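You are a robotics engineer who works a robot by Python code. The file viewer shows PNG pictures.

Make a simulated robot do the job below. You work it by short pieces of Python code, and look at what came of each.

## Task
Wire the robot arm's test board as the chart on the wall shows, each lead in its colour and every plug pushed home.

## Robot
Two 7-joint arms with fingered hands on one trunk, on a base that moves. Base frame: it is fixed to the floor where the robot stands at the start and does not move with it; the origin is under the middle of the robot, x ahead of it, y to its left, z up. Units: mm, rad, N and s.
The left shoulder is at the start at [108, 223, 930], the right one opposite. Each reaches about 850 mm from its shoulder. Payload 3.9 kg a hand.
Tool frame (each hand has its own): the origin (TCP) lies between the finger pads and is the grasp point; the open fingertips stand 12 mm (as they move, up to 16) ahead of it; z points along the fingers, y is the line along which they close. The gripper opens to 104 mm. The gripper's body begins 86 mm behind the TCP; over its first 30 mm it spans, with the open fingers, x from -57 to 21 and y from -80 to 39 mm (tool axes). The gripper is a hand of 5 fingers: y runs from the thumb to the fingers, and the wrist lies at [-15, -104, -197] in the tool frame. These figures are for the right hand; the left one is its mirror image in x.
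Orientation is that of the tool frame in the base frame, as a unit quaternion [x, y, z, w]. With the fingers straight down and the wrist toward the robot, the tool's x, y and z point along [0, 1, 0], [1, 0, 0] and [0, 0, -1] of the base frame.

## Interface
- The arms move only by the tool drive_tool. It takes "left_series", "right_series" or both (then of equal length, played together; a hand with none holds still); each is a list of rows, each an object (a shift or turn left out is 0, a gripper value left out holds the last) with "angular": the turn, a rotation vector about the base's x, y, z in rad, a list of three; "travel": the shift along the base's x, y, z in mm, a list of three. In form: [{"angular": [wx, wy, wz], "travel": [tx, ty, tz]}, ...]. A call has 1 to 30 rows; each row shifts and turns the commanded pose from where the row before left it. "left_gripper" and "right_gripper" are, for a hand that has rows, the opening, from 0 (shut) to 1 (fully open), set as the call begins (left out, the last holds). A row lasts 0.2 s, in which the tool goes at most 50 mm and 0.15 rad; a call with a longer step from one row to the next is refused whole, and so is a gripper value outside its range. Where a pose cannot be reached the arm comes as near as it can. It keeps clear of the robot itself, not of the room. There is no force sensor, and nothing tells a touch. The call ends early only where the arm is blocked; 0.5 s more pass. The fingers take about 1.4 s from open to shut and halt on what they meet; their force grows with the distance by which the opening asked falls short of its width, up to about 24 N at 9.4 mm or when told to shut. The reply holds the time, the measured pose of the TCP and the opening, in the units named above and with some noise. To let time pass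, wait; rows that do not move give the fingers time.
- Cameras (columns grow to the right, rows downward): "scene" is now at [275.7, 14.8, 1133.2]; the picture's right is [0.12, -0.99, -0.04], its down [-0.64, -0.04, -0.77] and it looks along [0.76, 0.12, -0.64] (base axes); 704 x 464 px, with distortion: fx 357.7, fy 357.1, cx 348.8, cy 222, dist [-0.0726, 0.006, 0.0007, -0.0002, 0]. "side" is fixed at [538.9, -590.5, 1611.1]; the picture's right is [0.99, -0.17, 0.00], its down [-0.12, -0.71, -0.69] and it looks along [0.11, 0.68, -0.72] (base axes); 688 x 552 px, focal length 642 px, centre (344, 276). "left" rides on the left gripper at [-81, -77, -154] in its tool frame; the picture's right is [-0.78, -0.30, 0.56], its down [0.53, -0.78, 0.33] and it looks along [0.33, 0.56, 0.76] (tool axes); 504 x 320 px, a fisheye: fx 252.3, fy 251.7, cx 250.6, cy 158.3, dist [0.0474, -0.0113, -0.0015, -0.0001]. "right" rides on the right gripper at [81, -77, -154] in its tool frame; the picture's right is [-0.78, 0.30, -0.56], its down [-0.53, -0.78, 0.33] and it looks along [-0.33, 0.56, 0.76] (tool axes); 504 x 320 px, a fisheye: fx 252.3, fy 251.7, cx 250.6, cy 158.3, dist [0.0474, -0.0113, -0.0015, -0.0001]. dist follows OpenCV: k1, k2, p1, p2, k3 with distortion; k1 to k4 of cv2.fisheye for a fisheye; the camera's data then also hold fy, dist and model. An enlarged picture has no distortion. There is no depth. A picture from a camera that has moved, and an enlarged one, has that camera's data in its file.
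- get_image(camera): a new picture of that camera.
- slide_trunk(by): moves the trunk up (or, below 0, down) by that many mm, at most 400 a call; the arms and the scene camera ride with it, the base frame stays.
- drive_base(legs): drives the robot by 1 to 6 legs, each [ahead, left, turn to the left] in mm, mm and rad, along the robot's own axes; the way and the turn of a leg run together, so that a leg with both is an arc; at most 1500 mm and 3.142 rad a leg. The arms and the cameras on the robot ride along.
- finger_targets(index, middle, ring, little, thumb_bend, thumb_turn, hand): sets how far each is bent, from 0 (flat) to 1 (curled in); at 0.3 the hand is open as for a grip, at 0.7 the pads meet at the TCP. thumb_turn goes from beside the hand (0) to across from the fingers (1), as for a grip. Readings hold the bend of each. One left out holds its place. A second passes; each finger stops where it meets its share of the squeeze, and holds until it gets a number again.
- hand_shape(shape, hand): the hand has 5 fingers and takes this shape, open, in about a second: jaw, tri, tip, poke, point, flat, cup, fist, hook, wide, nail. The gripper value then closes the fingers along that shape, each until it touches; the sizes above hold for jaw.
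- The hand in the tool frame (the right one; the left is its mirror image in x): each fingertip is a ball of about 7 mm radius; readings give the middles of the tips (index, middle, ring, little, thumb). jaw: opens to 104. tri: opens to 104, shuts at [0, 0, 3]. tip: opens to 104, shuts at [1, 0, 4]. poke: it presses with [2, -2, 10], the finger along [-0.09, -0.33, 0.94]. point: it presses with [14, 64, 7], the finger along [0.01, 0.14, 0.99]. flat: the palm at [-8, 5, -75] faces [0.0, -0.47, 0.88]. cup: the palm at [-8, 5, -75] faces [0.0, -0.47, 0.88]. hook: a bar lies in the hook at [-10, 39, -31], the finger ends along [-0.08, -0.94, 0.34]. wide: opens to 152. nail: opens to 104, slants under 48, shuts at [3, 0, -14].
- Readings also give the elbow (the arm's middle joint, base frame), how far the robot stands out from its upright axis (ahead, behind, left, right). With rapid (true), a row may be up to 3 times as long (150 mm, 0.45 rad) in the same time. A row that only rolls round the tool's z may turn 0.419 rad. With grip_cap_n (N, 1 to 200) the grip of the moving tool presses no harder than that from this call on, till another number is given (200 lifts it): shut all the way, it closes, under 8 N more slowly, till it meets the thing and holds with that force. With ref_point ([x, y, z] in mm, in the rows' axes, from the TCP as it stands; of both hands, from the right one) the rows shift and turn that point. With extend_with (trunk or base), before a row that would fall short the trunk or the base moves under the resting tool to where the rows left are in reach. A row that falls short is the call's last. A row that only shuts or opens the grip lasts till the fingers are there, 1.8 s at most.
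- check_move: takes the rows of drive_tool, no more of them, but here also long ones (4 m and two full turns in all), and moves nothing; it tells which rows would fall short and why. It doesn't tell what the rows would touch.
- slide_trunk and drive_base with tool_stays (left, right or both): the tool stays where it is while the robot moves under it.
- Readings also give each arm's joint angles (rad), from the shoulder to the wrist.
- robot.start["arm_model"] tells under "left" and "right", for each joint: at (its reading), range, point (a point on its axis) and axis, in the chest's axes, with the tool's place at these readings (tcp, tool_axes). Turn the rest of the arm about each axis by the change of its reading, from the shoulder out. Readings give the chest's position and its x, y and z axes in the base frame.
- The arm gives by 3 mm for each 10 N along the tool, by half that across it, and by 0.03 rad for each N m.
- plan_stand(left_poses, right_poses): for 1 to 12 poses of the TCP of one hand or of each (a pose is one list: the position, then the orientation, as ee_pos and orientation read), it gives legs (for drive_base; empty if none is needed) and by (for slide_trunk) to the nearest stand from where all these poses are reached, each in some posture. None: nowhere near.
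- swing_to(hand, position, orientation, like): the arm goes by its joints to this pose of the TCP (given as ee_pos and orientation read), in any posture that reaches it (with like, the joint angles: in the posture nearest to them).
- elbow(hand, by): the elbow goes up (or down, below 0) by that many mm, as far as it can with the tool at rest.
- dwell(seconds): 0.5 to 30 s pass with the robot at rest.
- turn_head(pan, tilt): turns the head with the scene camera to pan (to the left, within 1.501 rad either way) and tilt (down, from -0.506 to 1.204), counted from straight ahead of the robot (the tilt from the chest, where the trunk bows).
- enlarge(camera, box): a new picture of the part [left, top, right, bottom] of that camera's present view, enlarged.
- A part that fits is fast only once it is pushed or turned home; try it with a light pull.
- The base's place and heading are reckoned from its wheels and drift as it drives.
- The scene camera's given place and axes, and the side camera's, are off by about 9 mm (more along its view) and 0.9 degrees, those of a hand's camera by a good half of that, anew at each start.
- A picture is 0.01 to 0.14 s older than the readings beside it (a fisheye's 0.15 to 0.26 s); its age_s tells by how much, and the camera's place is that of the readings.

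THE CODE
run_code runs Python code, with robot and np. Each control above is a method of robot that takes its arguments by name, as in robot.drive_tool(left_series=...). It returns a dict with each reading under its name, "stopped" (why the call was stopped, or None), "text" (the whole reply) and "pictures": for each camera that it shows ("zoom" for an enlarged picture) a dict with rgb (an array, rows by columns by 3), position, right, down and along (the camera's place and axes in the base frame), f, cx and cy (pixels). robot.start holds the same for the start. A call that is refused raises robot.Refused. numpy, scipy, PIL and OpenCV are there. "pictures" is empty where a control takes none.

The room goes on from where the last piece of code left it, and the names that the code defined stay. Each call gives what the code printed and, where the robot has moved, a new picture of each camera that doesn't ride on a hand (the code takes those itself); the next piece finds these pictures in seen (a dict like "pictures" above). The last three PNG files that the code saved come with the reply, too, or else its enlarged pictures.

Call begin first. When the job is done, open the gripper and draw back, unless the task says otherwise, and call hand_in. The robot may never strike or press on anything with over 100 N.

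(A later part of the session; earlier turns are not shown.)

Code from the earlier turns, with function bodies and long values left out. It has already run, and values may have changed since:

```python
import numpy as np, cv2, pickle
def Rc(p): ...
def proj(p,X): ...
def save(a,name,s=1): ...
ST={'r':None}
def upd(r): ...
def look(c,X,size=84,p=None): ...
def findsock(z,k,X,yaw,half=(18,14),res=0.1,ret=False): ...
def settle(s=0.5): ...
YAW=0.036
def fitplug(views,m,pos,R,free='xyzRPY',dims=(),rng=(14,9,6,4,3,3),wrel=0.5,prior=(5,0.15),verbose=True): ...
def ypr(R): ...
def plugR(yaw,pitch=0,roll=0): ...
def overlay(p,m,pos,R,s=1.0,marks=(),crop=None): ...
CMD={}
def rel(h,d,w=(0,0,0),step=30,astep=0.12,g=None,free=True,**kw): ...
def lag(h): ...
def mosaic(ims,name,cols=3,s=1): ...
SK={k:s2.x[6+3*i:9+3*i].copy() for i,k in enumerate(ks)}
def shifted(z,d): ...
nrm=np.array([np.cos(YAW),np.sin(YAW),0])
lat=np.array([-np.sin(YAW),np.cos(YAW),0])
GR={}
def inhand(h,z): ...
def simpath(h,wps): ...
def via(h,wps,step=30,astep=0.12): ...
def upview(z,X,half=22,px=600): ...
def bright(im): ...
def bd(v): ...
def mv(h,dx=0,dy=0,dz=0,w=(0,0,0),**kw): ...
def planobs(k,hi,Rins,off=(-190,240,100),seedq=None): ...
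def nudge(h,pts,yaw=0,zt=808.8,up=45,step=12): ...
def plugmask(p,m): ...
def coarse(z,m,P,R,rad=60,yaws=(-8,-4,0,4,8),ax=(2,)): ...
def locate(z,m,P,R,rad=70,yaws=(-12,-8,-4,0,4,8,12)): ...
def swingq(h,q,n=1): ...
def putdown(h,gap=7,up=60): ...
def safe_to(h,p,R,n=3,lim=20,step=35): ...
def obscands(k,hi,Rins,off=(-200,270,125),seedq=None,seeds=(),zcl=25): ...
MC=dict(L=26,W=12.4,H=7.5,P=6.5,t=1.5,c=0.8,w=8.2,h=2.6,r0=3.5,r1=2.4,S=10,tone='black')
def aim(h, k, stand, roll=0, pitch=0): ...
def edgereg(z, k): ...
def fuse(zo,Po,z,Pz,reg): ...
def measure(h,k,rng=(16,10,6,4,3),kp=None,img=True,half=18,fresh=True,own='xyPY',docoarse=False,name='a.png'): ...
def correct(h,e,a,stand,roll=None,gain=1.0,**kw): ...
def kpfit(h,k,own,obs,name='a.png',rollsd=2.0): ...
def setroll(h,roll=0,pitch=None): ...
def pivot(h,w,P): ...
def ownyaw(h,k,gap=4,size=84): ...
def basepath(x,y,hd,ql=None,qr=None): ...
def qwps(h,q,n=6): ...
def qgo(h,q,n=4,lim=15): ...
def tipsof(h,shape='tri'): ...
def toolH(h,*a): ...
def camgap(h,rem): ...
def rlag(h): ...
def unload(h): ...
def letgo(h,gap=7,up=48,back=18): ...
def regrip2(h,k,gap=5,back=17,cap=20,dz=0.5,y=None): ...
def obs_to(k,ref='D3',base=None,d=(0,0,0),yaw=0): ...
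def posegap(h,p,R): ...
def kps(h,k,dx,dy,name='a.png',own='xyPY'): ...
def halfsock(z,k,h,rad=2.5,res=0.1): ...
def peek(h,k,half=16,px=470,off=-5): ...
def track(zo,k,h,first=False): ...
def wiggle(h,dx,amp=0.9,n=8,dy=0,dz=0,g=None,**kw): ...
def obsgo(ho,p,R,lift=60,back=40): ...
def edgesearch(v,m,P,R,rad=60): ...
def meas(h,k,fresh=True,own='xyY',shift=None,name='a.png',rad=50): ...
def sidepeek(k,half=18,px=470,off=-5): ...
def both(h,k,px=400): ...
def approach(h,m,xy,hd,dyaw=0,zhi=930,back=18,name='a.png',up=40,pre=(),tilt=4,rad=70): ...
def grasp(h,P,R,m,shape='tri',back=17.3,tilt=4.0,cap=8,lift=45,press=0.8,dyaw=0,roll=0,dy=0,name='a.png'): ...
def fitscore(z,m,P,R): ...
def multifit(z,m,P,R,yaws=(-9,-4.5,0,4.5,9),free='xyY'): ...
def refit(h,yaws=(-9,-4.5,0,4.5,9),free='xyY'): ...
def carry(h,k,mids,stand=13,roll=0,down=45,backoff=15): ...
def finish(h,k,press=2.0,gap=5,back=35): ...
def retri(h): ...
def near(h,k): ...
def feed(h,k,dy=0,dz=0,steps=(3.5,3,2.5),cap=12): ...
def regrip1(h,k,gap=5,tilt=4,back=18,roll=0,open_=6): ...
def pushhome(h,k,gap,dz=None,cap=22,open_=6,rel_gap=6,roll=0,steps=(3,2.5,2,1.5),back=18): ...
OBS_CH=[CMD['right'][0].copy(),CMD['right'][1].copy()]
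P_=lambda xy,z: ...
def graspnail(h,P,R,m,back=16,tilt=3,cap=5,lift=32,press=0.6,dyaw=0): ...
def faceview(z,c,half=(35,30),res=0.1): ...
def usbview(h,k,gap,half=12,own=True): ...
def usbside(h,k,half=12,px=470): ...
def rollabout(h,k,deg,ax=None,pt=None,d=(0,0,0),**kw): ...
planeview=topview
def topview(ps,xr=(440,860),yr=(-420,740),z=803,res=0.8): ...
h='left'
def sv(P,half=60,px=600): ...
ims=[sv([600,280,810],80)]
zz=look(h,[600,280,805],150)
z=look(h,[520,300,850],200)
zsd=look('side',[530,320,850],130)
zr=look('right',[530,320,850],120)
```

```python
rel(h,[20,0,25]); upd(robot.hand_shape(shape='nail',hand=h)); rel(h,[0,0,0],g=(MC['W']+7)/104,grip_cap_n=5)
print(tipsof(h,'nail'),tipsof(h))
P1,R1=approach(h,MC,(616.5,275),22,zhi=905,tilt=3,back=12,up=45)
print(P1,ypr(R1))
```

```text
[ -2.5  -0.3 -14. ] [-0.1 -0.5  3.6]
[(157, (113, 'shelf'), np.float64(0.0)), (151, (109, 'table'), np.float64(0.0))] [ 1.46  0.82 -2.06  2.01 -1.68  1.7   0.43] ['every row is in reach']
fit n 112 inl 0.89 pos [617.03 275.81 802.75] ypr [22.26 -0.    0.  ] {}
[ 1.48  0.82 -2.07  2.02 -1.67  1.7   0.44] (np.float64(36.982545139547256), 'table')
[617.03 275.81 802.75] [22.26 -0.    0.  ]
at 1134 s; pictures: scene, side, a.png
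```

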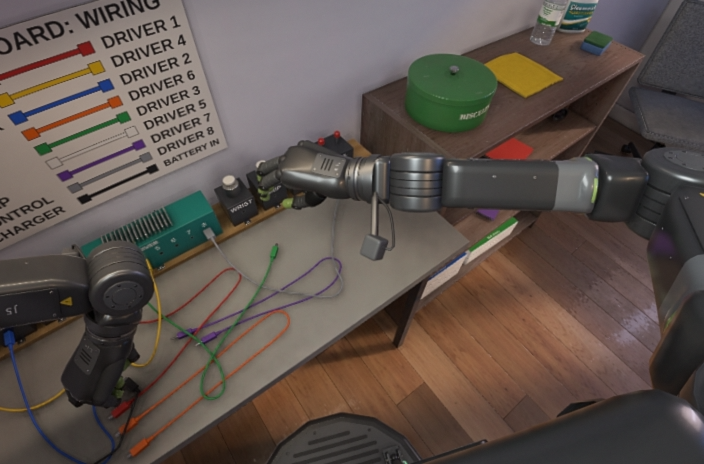

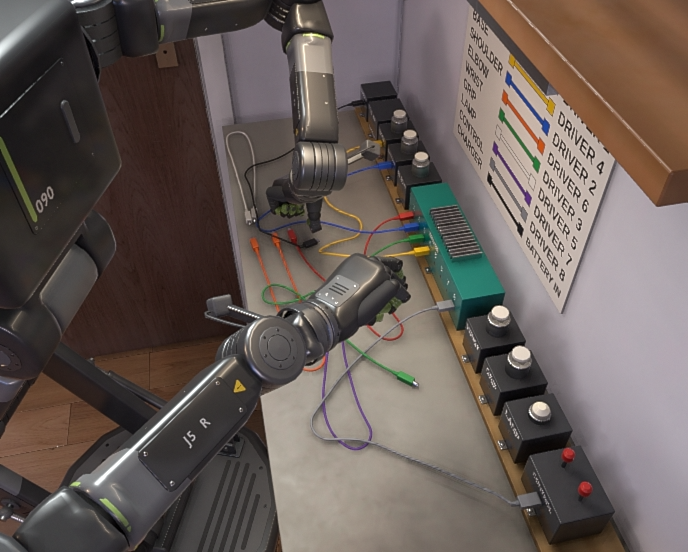

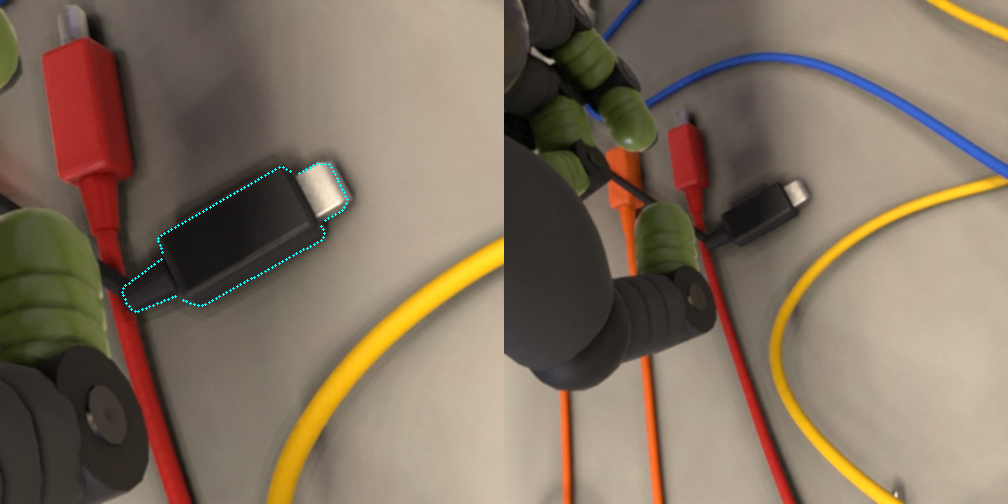

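```python
graspnail(h,P1,R1,MC,back=17,tilt=3,cap=5,lift=32)
```

```text
descend [(812.0, 0.3), (810.5, -0.3), (809.0, -0.4), (807.5, 0.1), (806.0, 1.1), (804.5, 1.4)] contact 806.5
multifit 81 [617.41 274.5  802.75] [17.2 -0.   0. ]
width 9.7
multifit 117 [618.81 274.13 834.83] [16.  -0.  -0.1]
[  7.81  19.65 183.12]
width 7.8
at 1144 s; pictures: scene, side, a.png
```

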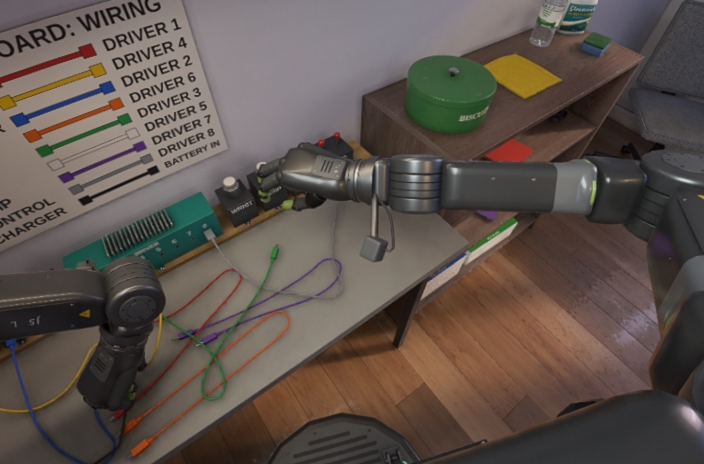

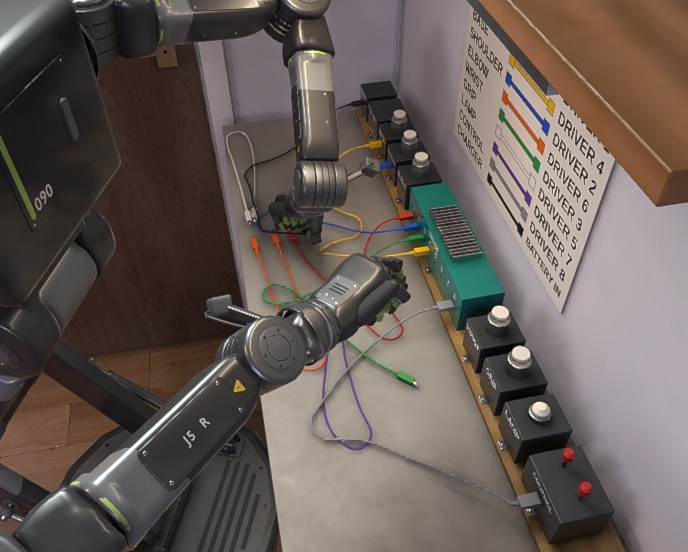

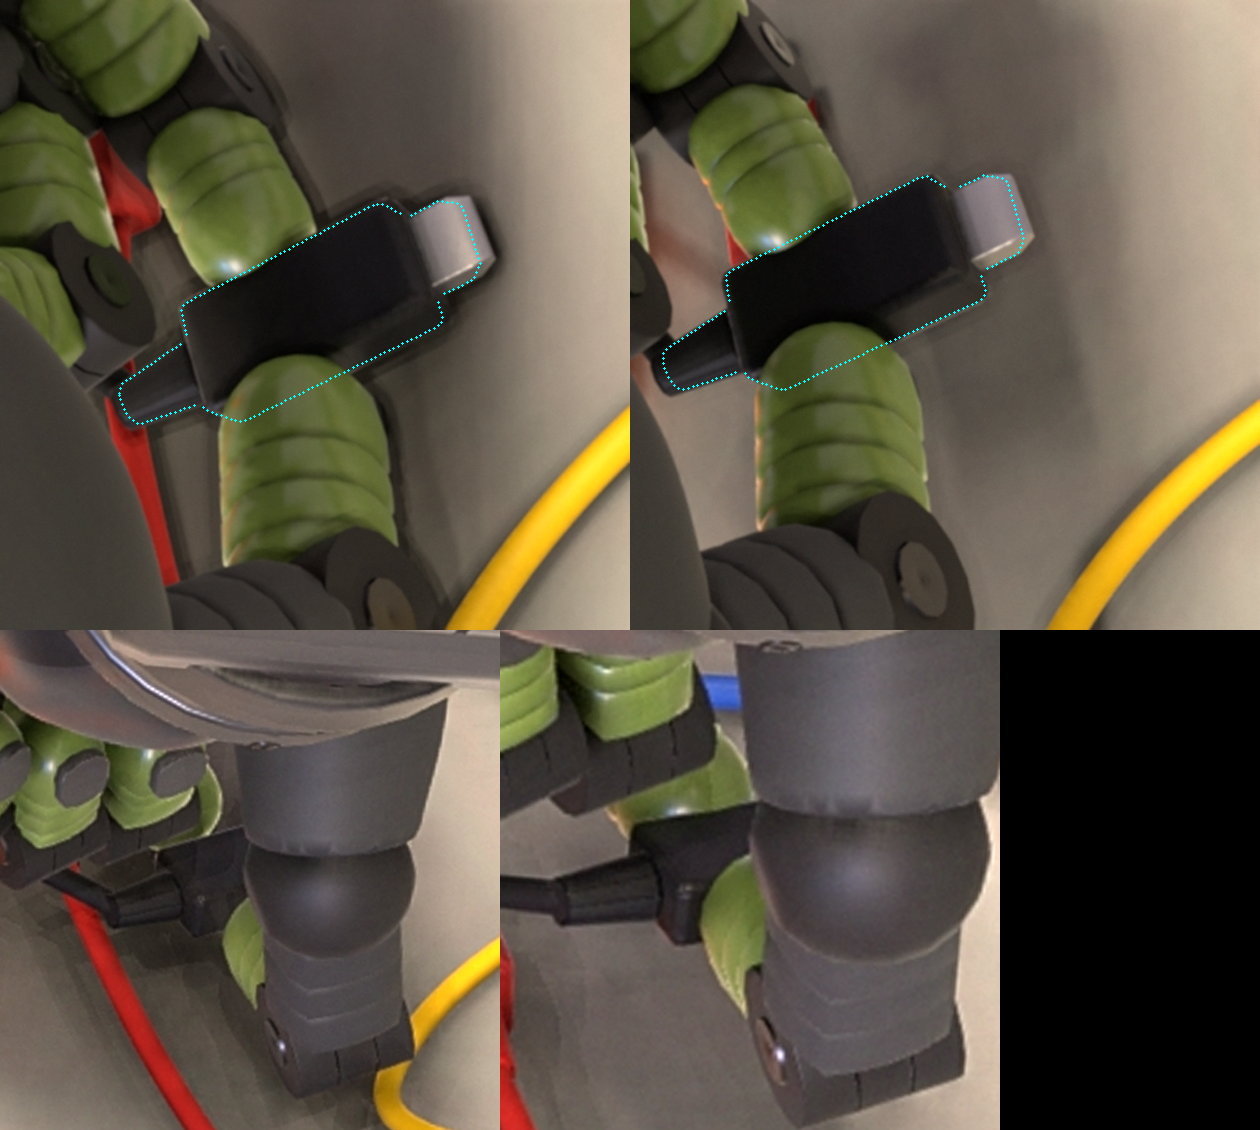

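```python
rel(h,[0,0,35],step=10); settle(); m=MC
def full(h,free='xyzYPR'):
    z=look(h,CMD[h][0]+CMD[h][1]@np.array([(8 if h=='right' else -8),0,-8]),84); P,R=inhand(h,z); m=GR[h]['m']
    P2,R2,_=fitplug([z],m,P,R,free=free,rng=(9,6,4,3,3),verbose=True,prior=(4,0.2)); return z,P2,R2
z,P2,R2=full(h); print(ST['r']['left_width'],Rc(z).T@(P2-z['position']))
zr=look('right',P2,50); zc=look('scene',P2,78)
mosaic([overlay(dict(z,rgb=bright(z['rgb'])),m,P2,R2,1.25)]+[bright(upview(x,P2-R2[:,0]*10,35,630)['rgb']) for x in (zr,zc)],'a.png',cols=3)
```

```text
fit n 113 inl 0.92 pos [620.9  272.95 872.1 ] ypr [17.36 -3.35 -6.26] {}
7.8 [  8.11  19.09 178.98]
at 1145 s; pictures: scene, side, a.png
```

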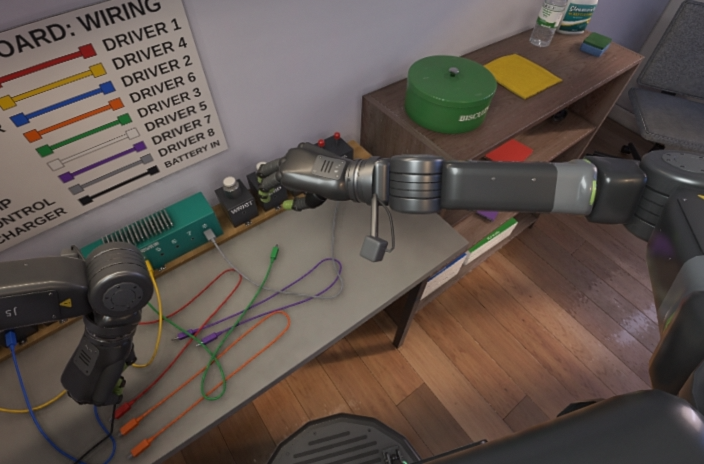

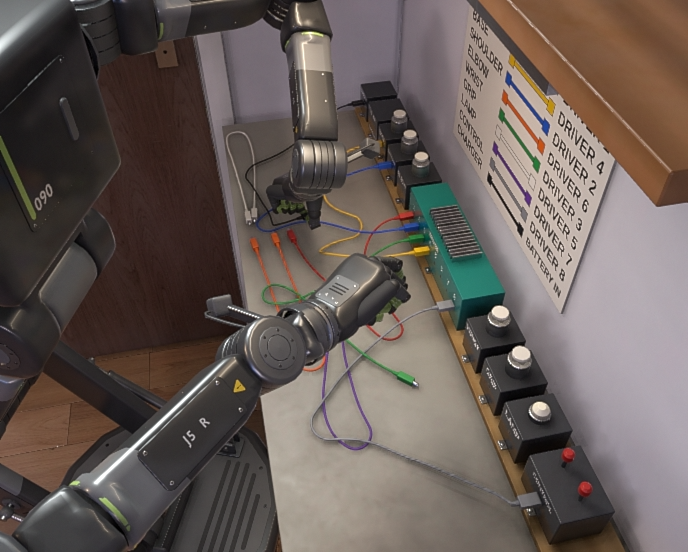

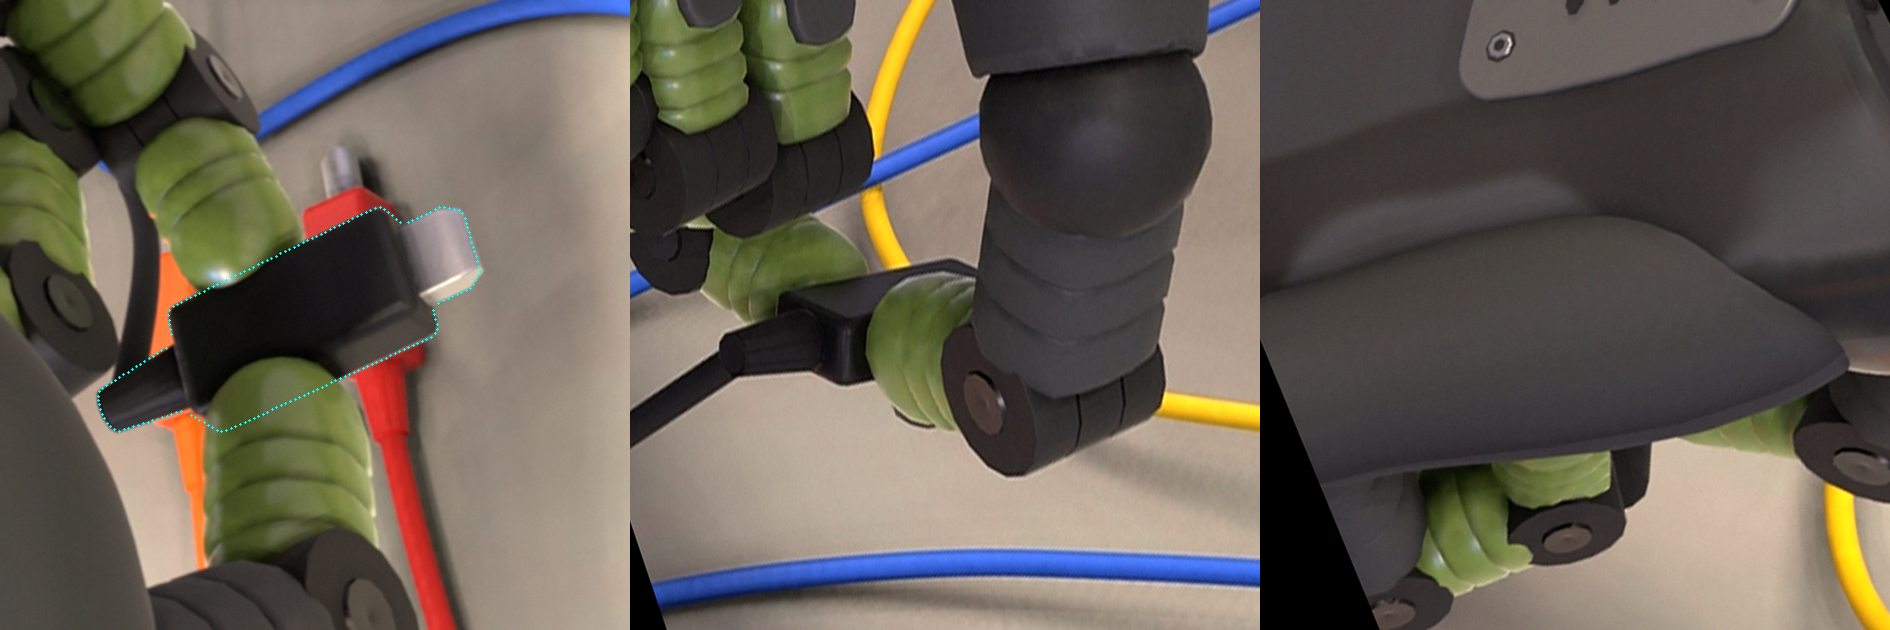

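```python
GR[h].update(p=Rc(z).T@(P2-z['position']),R=Rc(z).T@R2)
k='IN'; p,R=aim(h,k,14)
print('hand ypr',ypr(R@np.diag([-1,1,-1])).round(1))
wps=[(np.array([640,400,900.]),R),(np.array([690,560,900.]),R),(p-nrm*20+[0,0,45],R)]
assert simpath(h,wps+[(p,R)]); via(h,wps,step=25); settle()
obsgo('right',*obs_to('IN','CH',OBS_CH)); settle()
zo=look('right',SK[k]-lat*18,70); zp,s=track(zo,k,h); print(s)
def ruler(fv,half,res):
    fv=bright(fv).copy()
    for t in range(-int(half[0]//5)*5,int(half[0])+1,5):
        x=int((half[0]-t)/res); cv2.line(fv,(x,0),(x,12),(255,255,0),1); cv2.putText(fv,str(t),(x-10,26),0,0.4,(255,255,0))
    for t in range(-int(half[1]//5)*5,int(half[1])+1,5):
        y=int((half[1]-t)/res); cv2.line(fv,(0,y),(12,y),(255,255,0),1); cv2.putText(fv,str(t),(14,y+4),0,0.4,(255,255,0))
    return fv
save(ruler(faceview(zp,SK[k],(65,36),0.1),(65,36),0.1),'a.png'); print(bd(SK['OUT']-SK['IN']),bd(SK['CH']-SK['IN']),bd(SK['BASE']-SK['IN']),ST['r']['left_width'])
```

```text
hand ypr [5.8 7.  5.9]
[(173, (118, 'table'), np.float64(0.0)), (293, (78, 'left'), np.float64(0.0)), (427, (67, 'back'), np.float64(0.0)), (452, (27, 'boxes'), np.float64(0.0))] [ 1.58  1.3  -2.36  1.45 -2.17  1.26 -0.58] ['every row is in reach']
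[(447, (231, 'tin'), np.float64(0.0)), (164, (201, 'tin'), np.float64(0.1)), (160, (124, 'boxes'), np.float64(0.0))] [ 0.89 -0.07 -1.54  1.41 -0.21 -0.52  1.02] ['every row is in reach']
[ 0.93 -0.06 -1.59  1.43 -0.24 -0.54  1.11] (np.float64(68.1523436203205), 'boxes')
0.948104977607727
[ -0.   -35.88   0.  ] [ 0.   68.78  0.  ] [ -0.   -97.74   0.  ] 7.8
at 1155 s; pictures: scene, side, a.png
```

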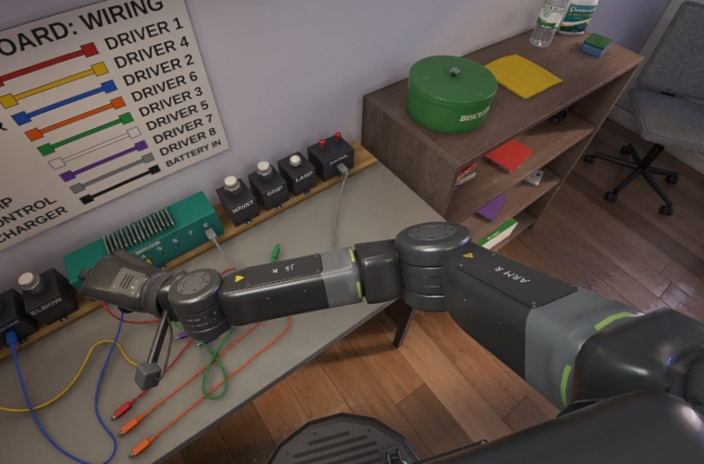

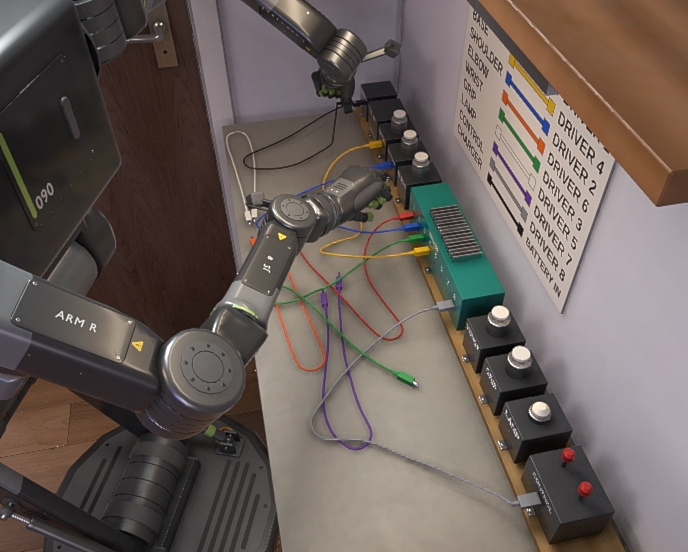

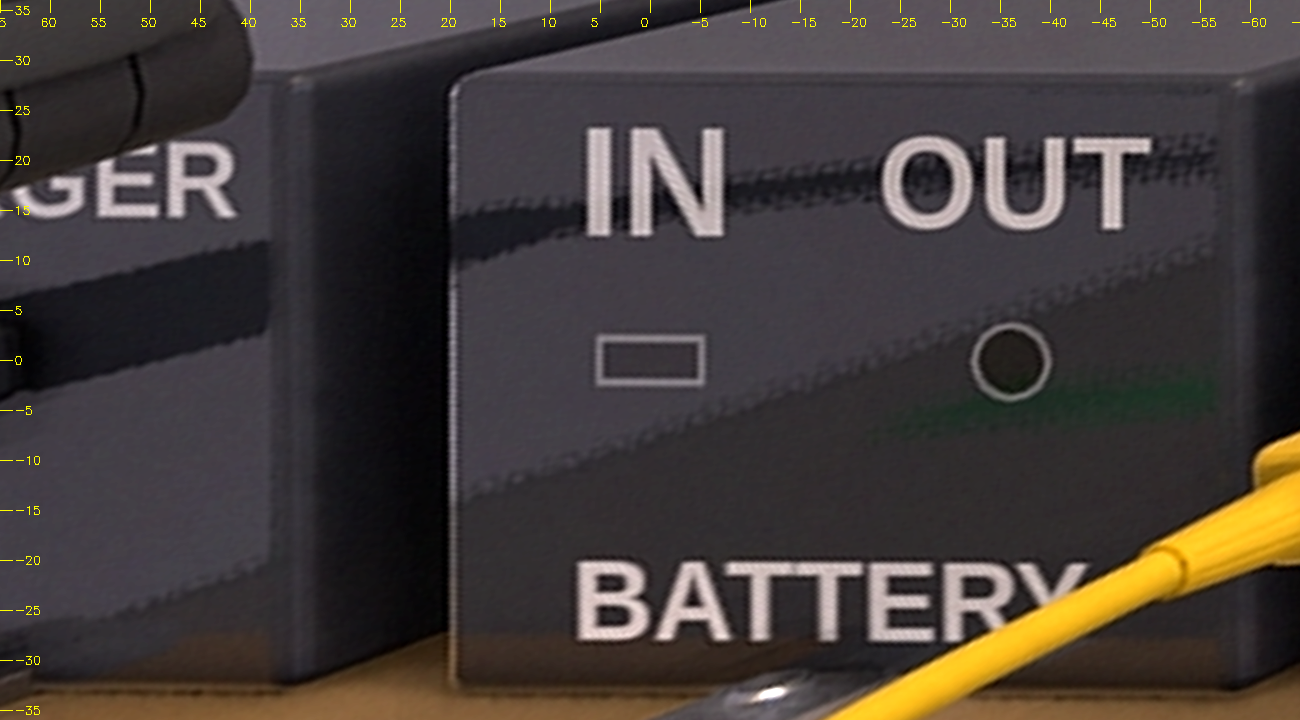

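```python
zs_=look('side',SK[k],115); u,s,P=findsock(zs_,k,SK[k],YAW,half=(16,16),res=0.125); print(s,P-SK[k]); GR['sP']=P-SK[k]
via(h,[(p,R)],step=12); settle()
def usbview(h,k,gap,half=12,own=True,hy=(-38,32),off=-4,hx=(-46,0)):
    zs_=look('side',SK[k],115); u,s,P=findsock(zs_,k,SK[k],YAW,half=(16,16),res=0.125); print('side sock',round(s,2),bd(P-SK[k]).round(1),'lag',bd(lag(h)).round(1),'w',ST['r'][h+'_width'])
    zs2=shifted(zs_,-GR.get('sP',np.zeros(3))); GR['zs']=zs2
    v=upview(zs2,SK[k]+nrm*off,half,700); v['rgb']=bright(v['rgb']); im=v['rgb'].copy()
    def L(a,b,c=(255,255,0)): cv2.line(im,tuple(proj(v,a).round().astype(int)),tuple(proj(v,b).round().astype(int)),c,1)
    for yy,zz in ((-4.1,1.3),(-4.1,-1.3),(4.1,1.3)): L(SK[k]+lat*yy+[0,0,zz]-nrm*(gap+6.5),SK[k]+lat*yy+[0,0,zz])
    for g in range(0,24,2): L(SK[k]-lat*6.2+[0,0,-4.5]-nrm*g,SK[k]-lat*6.2+[0,0,-5.5 if g%4 else -6.5]-nrm*g)
    for a,b in [(1,1),(1,-1),(-1,-1),(-1,1)]: cv2.circle(im,tuple(proj(v,SK[k]+lat*a*5+[0,0,b*2.2]).round().astype(int)),2,(255,0,255),-1)
    ims=[im]
    if own:
        z=look(h,SK[k]+[0,0,12]-nrm*4+lat*(hy[0]+hy[1])/2*0.6,150); GR['oz']=z; res=(hy[1]-hy[0])/700
        a_=planeview(z,SK[k]+[0,0,27.9],(-8,8),hy,res); b_=planeview(z,SK[k]+[0,0,1.3],hx,hy,res); ims+=[a_[:700],b_[:700]]
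    return np.hstack(ims)
save(usbview(h,k,14,half=15,off=-10,hy=(-60,24),hx=(-58,-4)),'a.png')
z,P2,R2=full(h); print(bd(P2+R2@[6.5,0,0]-SK[k]),ypr(R2)-[np.degrees(YAW),0,0])
```

```text
0.6886420249938965 [ 0.   -0.09 -0.49]
side sock 0.65 [ 0.  -0.1 -0.5] lag [0.4 0.1 0.5] w 7.8
fit n 114 inl 0.97 pos [767.46 599.85 844.79] ypr [ 2.76 -1.75  0.99] {}
[-14.8    0.79  -0.61] [ 1.02 -1.75  0.99]
at 1157 s; pictures: scene, side, a.png
```

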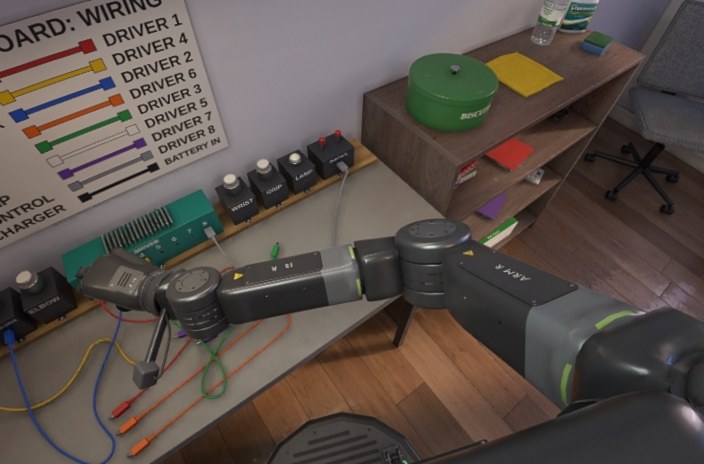

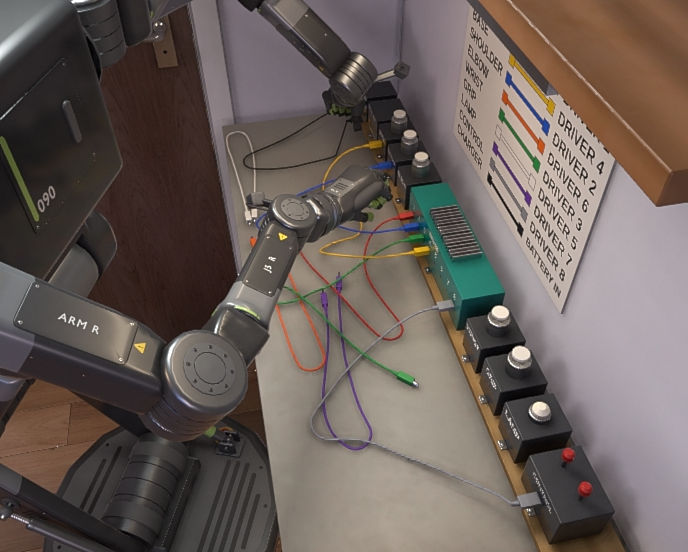

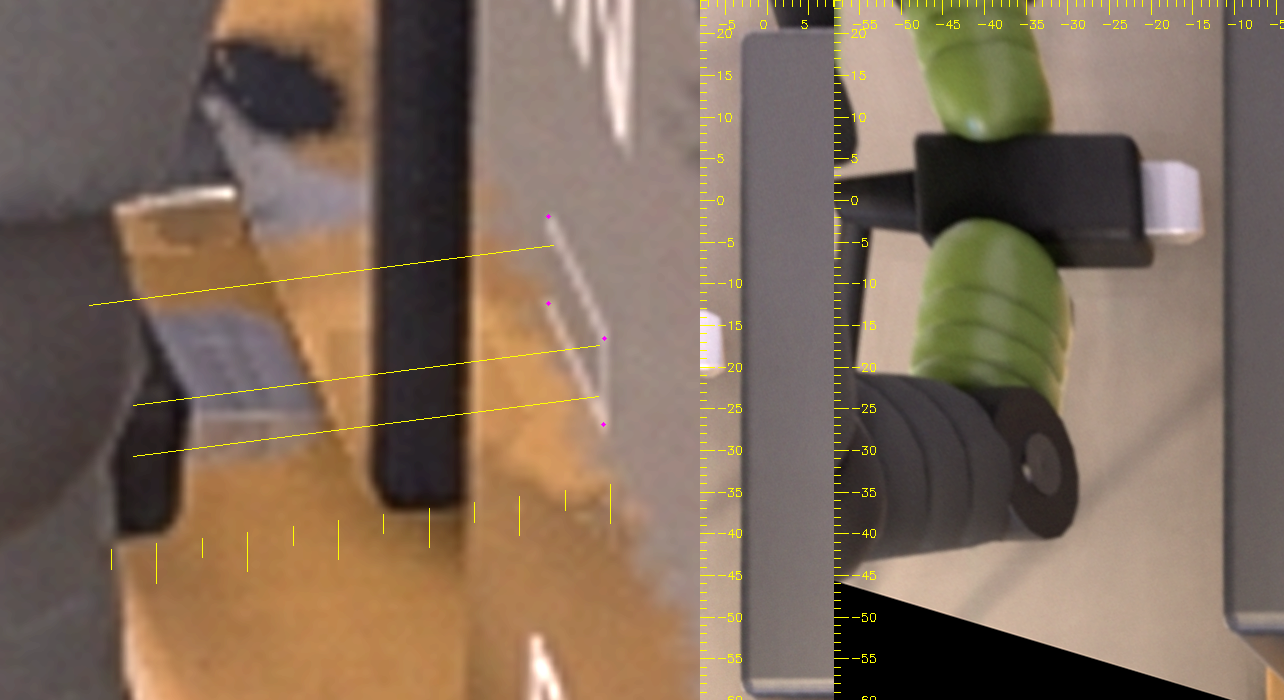

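```python
zo=look('right',SK[k]-nrm*22,60); zp,s=track(zo,k,h); print(s,bd(GR['oz']['position']-SK[k]))
z2=shifted(z,nrm*2.2+lat*1.0); zs2=GR['zs']
P0=SK[k]-nrm*19.3+lat*3+[0,0,-2]; R0=plugR(YAW+np.radians(1.5),np.radians(-3),0)
P1,R1,_=fitplug([z2],m,P0,R0,free='xyY',rng=(9,6,4,3),verbose=True,prior=(4,0.1)); print(bd(P1-SK[k]),ypr(R1))
def three(P1,R1):
    vs=[upview(zs2,SK[k]+nrm*-18,20,620),upview(z2,SK[k]+nrm*-30,26,620),upview(zp,SK[k]+nrm*-32,28,620)]
    mosaic([overlay(dict(v,rgb=bright(v['rgb'])),m,P1,R1,marks=[SK[k]]) for v in vs],'a.png',cols=3)
three(P1,R1)
```

```text
0.9451951384544373 [ 33.43 -93.   147.02]
fit n 113 inl 0.9 pos [769.01 601.9  843.2 ] ypr [ 3.5  -3.    0.01] {}
[-19.69   2.67  -2.  ] [ 3.5  -3.    0.01]
at 1157 s; pictures: a.png
```

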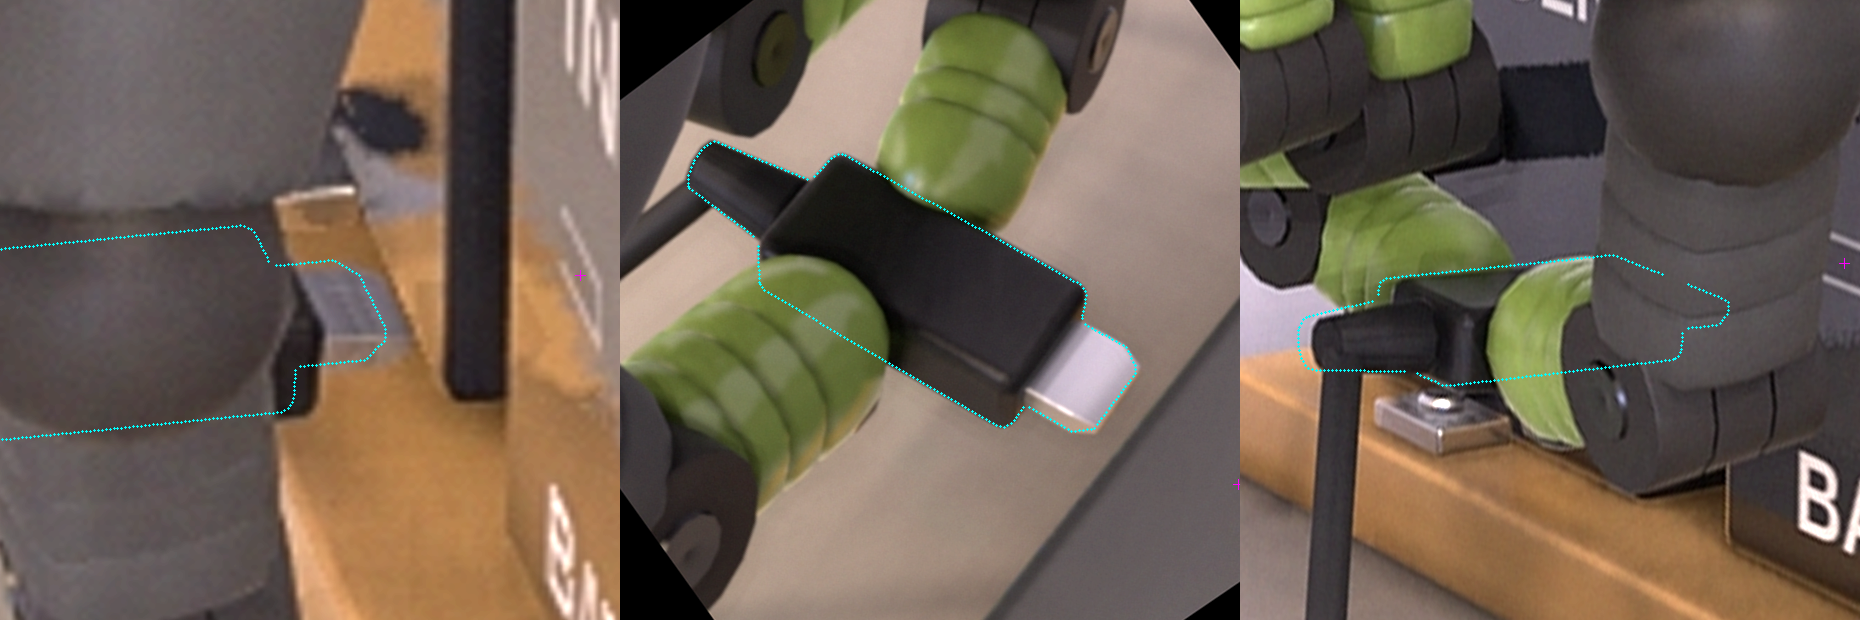

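```python
GR[h]['P']=SK[k]-nrm*18.3+lat*2.9+[0,0,-2.4]; GR[h]['Rw']=plugR(YAW+np.radians(2),np.radians(-3.8),0)
correct(h,np.array([-11.8,3.1,-2.8]),np.array([2,-3.8,0]),3.0); settle()
save(usbview(h,k,3,hy=(-60,24),hx=(-54,0)),'a.png')
def obsview(k,gap,px=620):
    zo=look('right',SK[k]-nrm*22,60); zp,s=track(zo,k,h); v=upview(zp,SK[k]+nrm*(-gap-16),26,px); print('obs',round(s,2))
    return overlay(dict(v,rgb=bright(v['rgb'])),GR[h]['m'],SK[k]-nrm*gap,plugR(YAW),marks=[SK[k]])
save(obsview(k,9.5,900),'b.png')
```

```text
side sock 0.57 [-0.  -0.2 -0.5] lag [-0.2 -0.1 -1.2] w 7.8
obs 0.25
at 1158 s; pictures: scene, side, a.png, b.png
```

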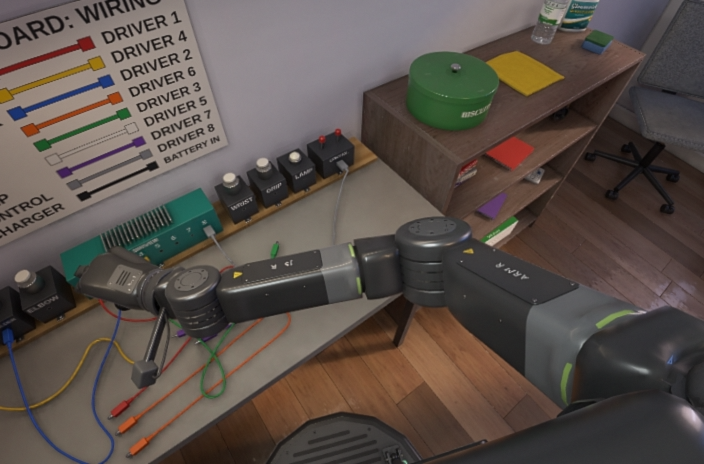

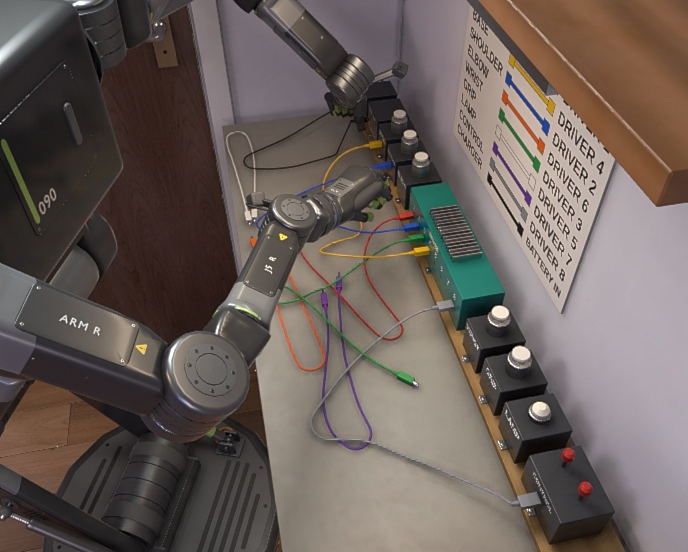

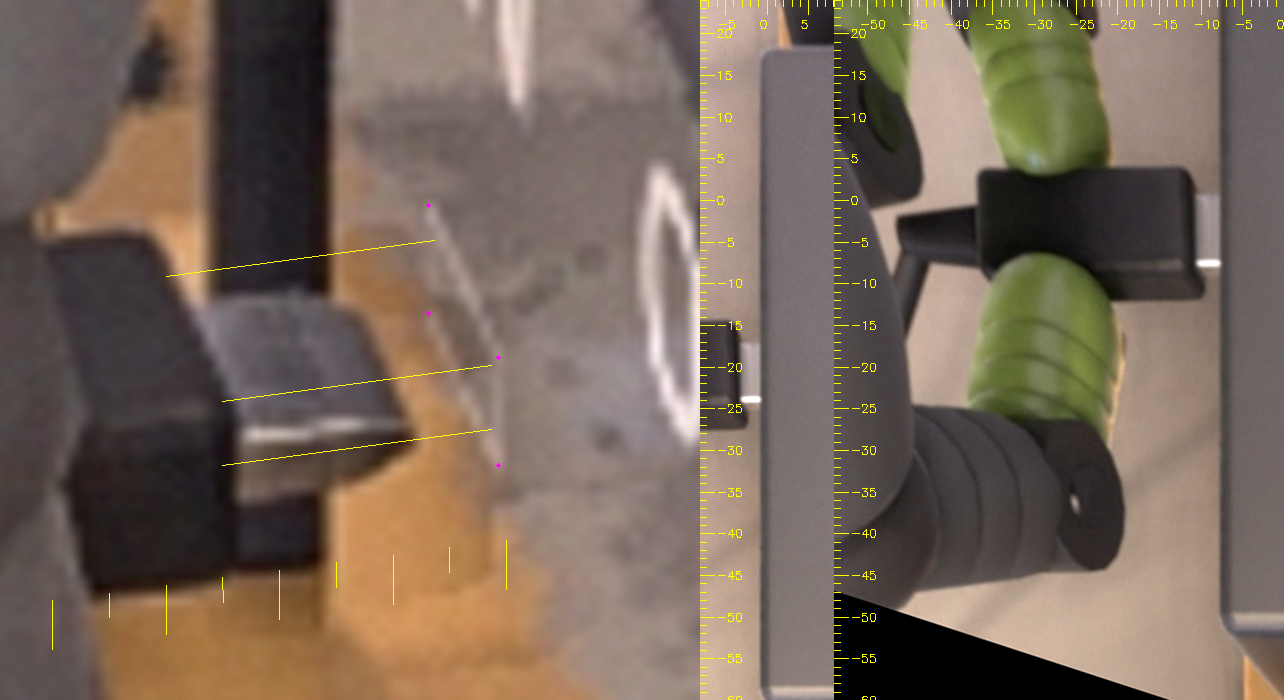

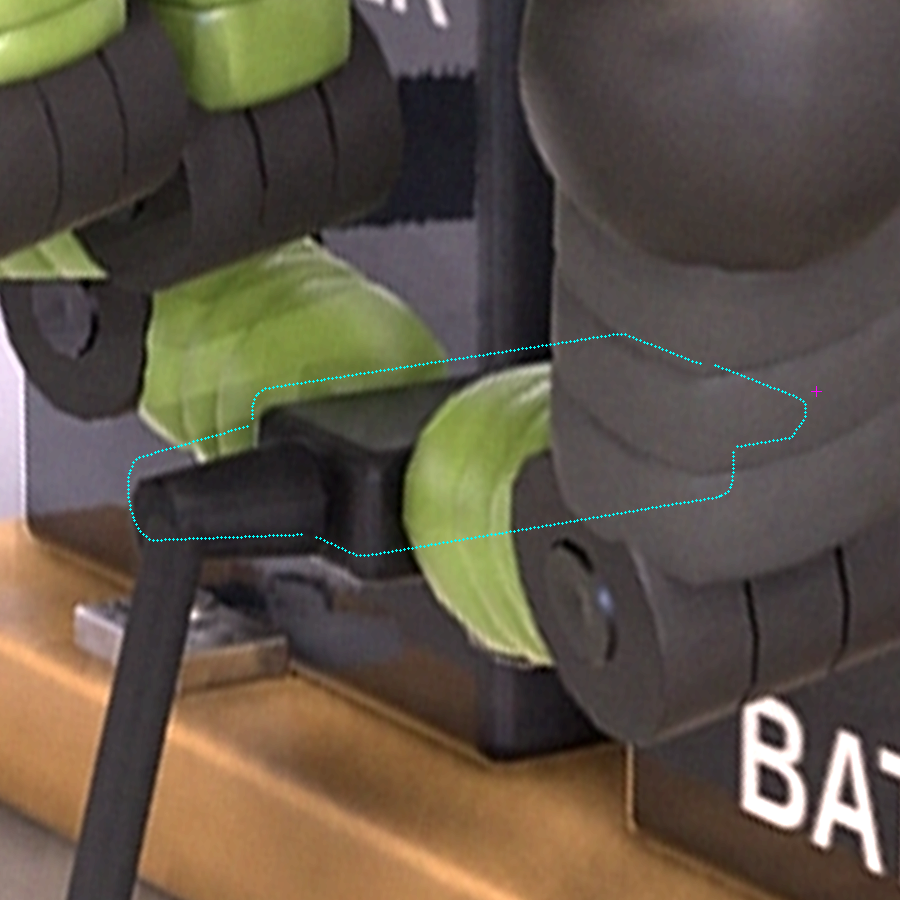

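```python
mv(h,2.0,0.2,1.3); settle(); save(usbview(h,k,1,hy=(-60,24),hx=(-54,0)),'a.png'); save(obsview(k,7.5,700),'b.png')
```

```text
side sock 0.28 [-0.  -0.3 -0.3] lag [ 0.3 -1.5  0.8] w 7.8
obs 0.23
at 1159 s; pictures: scene, side, a.png, b.png
```

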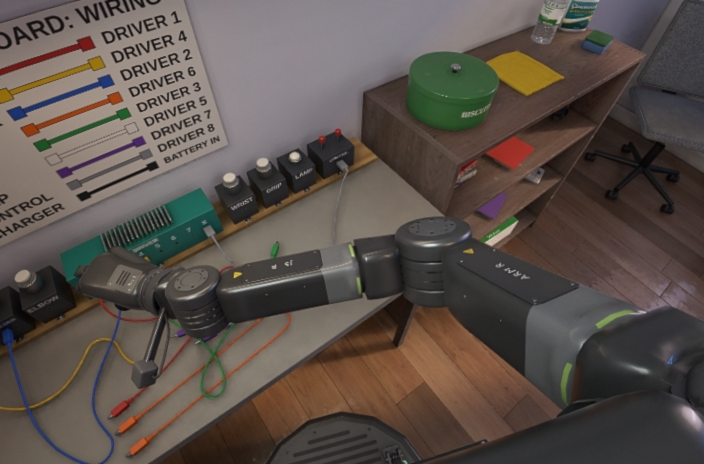

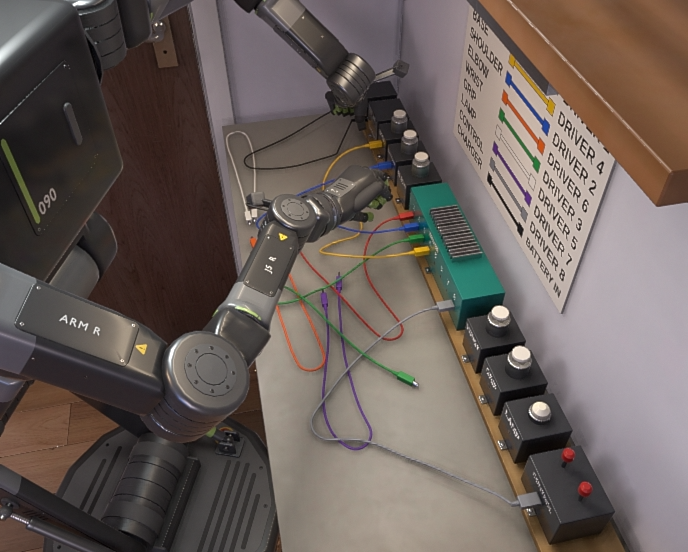

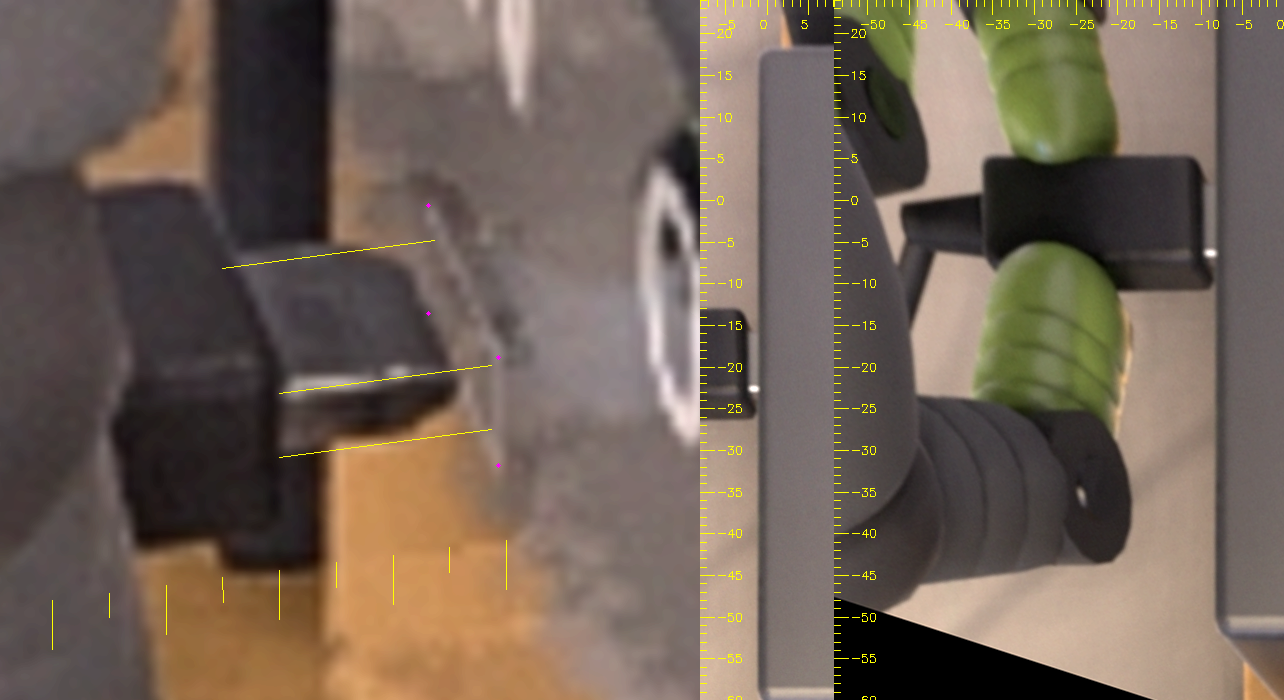

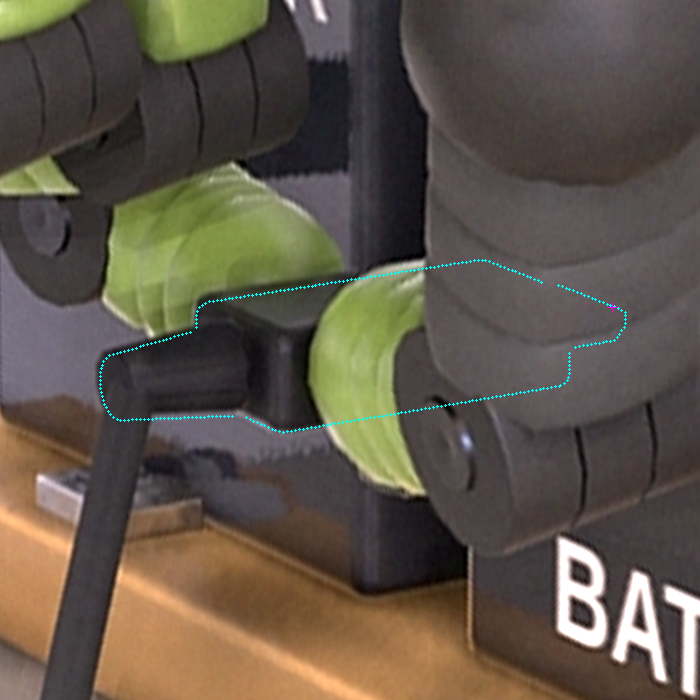

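```python
wiggle(h,3.0,amp=0.35,dz=-0.25); ims=[usbside(h,k)]
wiggle(h,1.8,amp=0.5,g=0.0,grip_cap_n=9); ims.append(usbside(h,k)); ims.append(obsview(k,5,470)); mosaic(ims,'b.png',cols=3); save(usbview(h,k,0,hy=(-60,24),hx=(-54,0)),'a.png')
```

```text
lag [-0.4 -0.  -0.8] w 7.7
  lag [-2.8 -0.4 -0.3] w 7.8
obs 0.19
side sock 0.34 [-0.  -0.5  3.9] lag [-2.8 -0.4 -0.3] w 7.8
at 1164 s; pictures: scene, side, b.png, a.png
```

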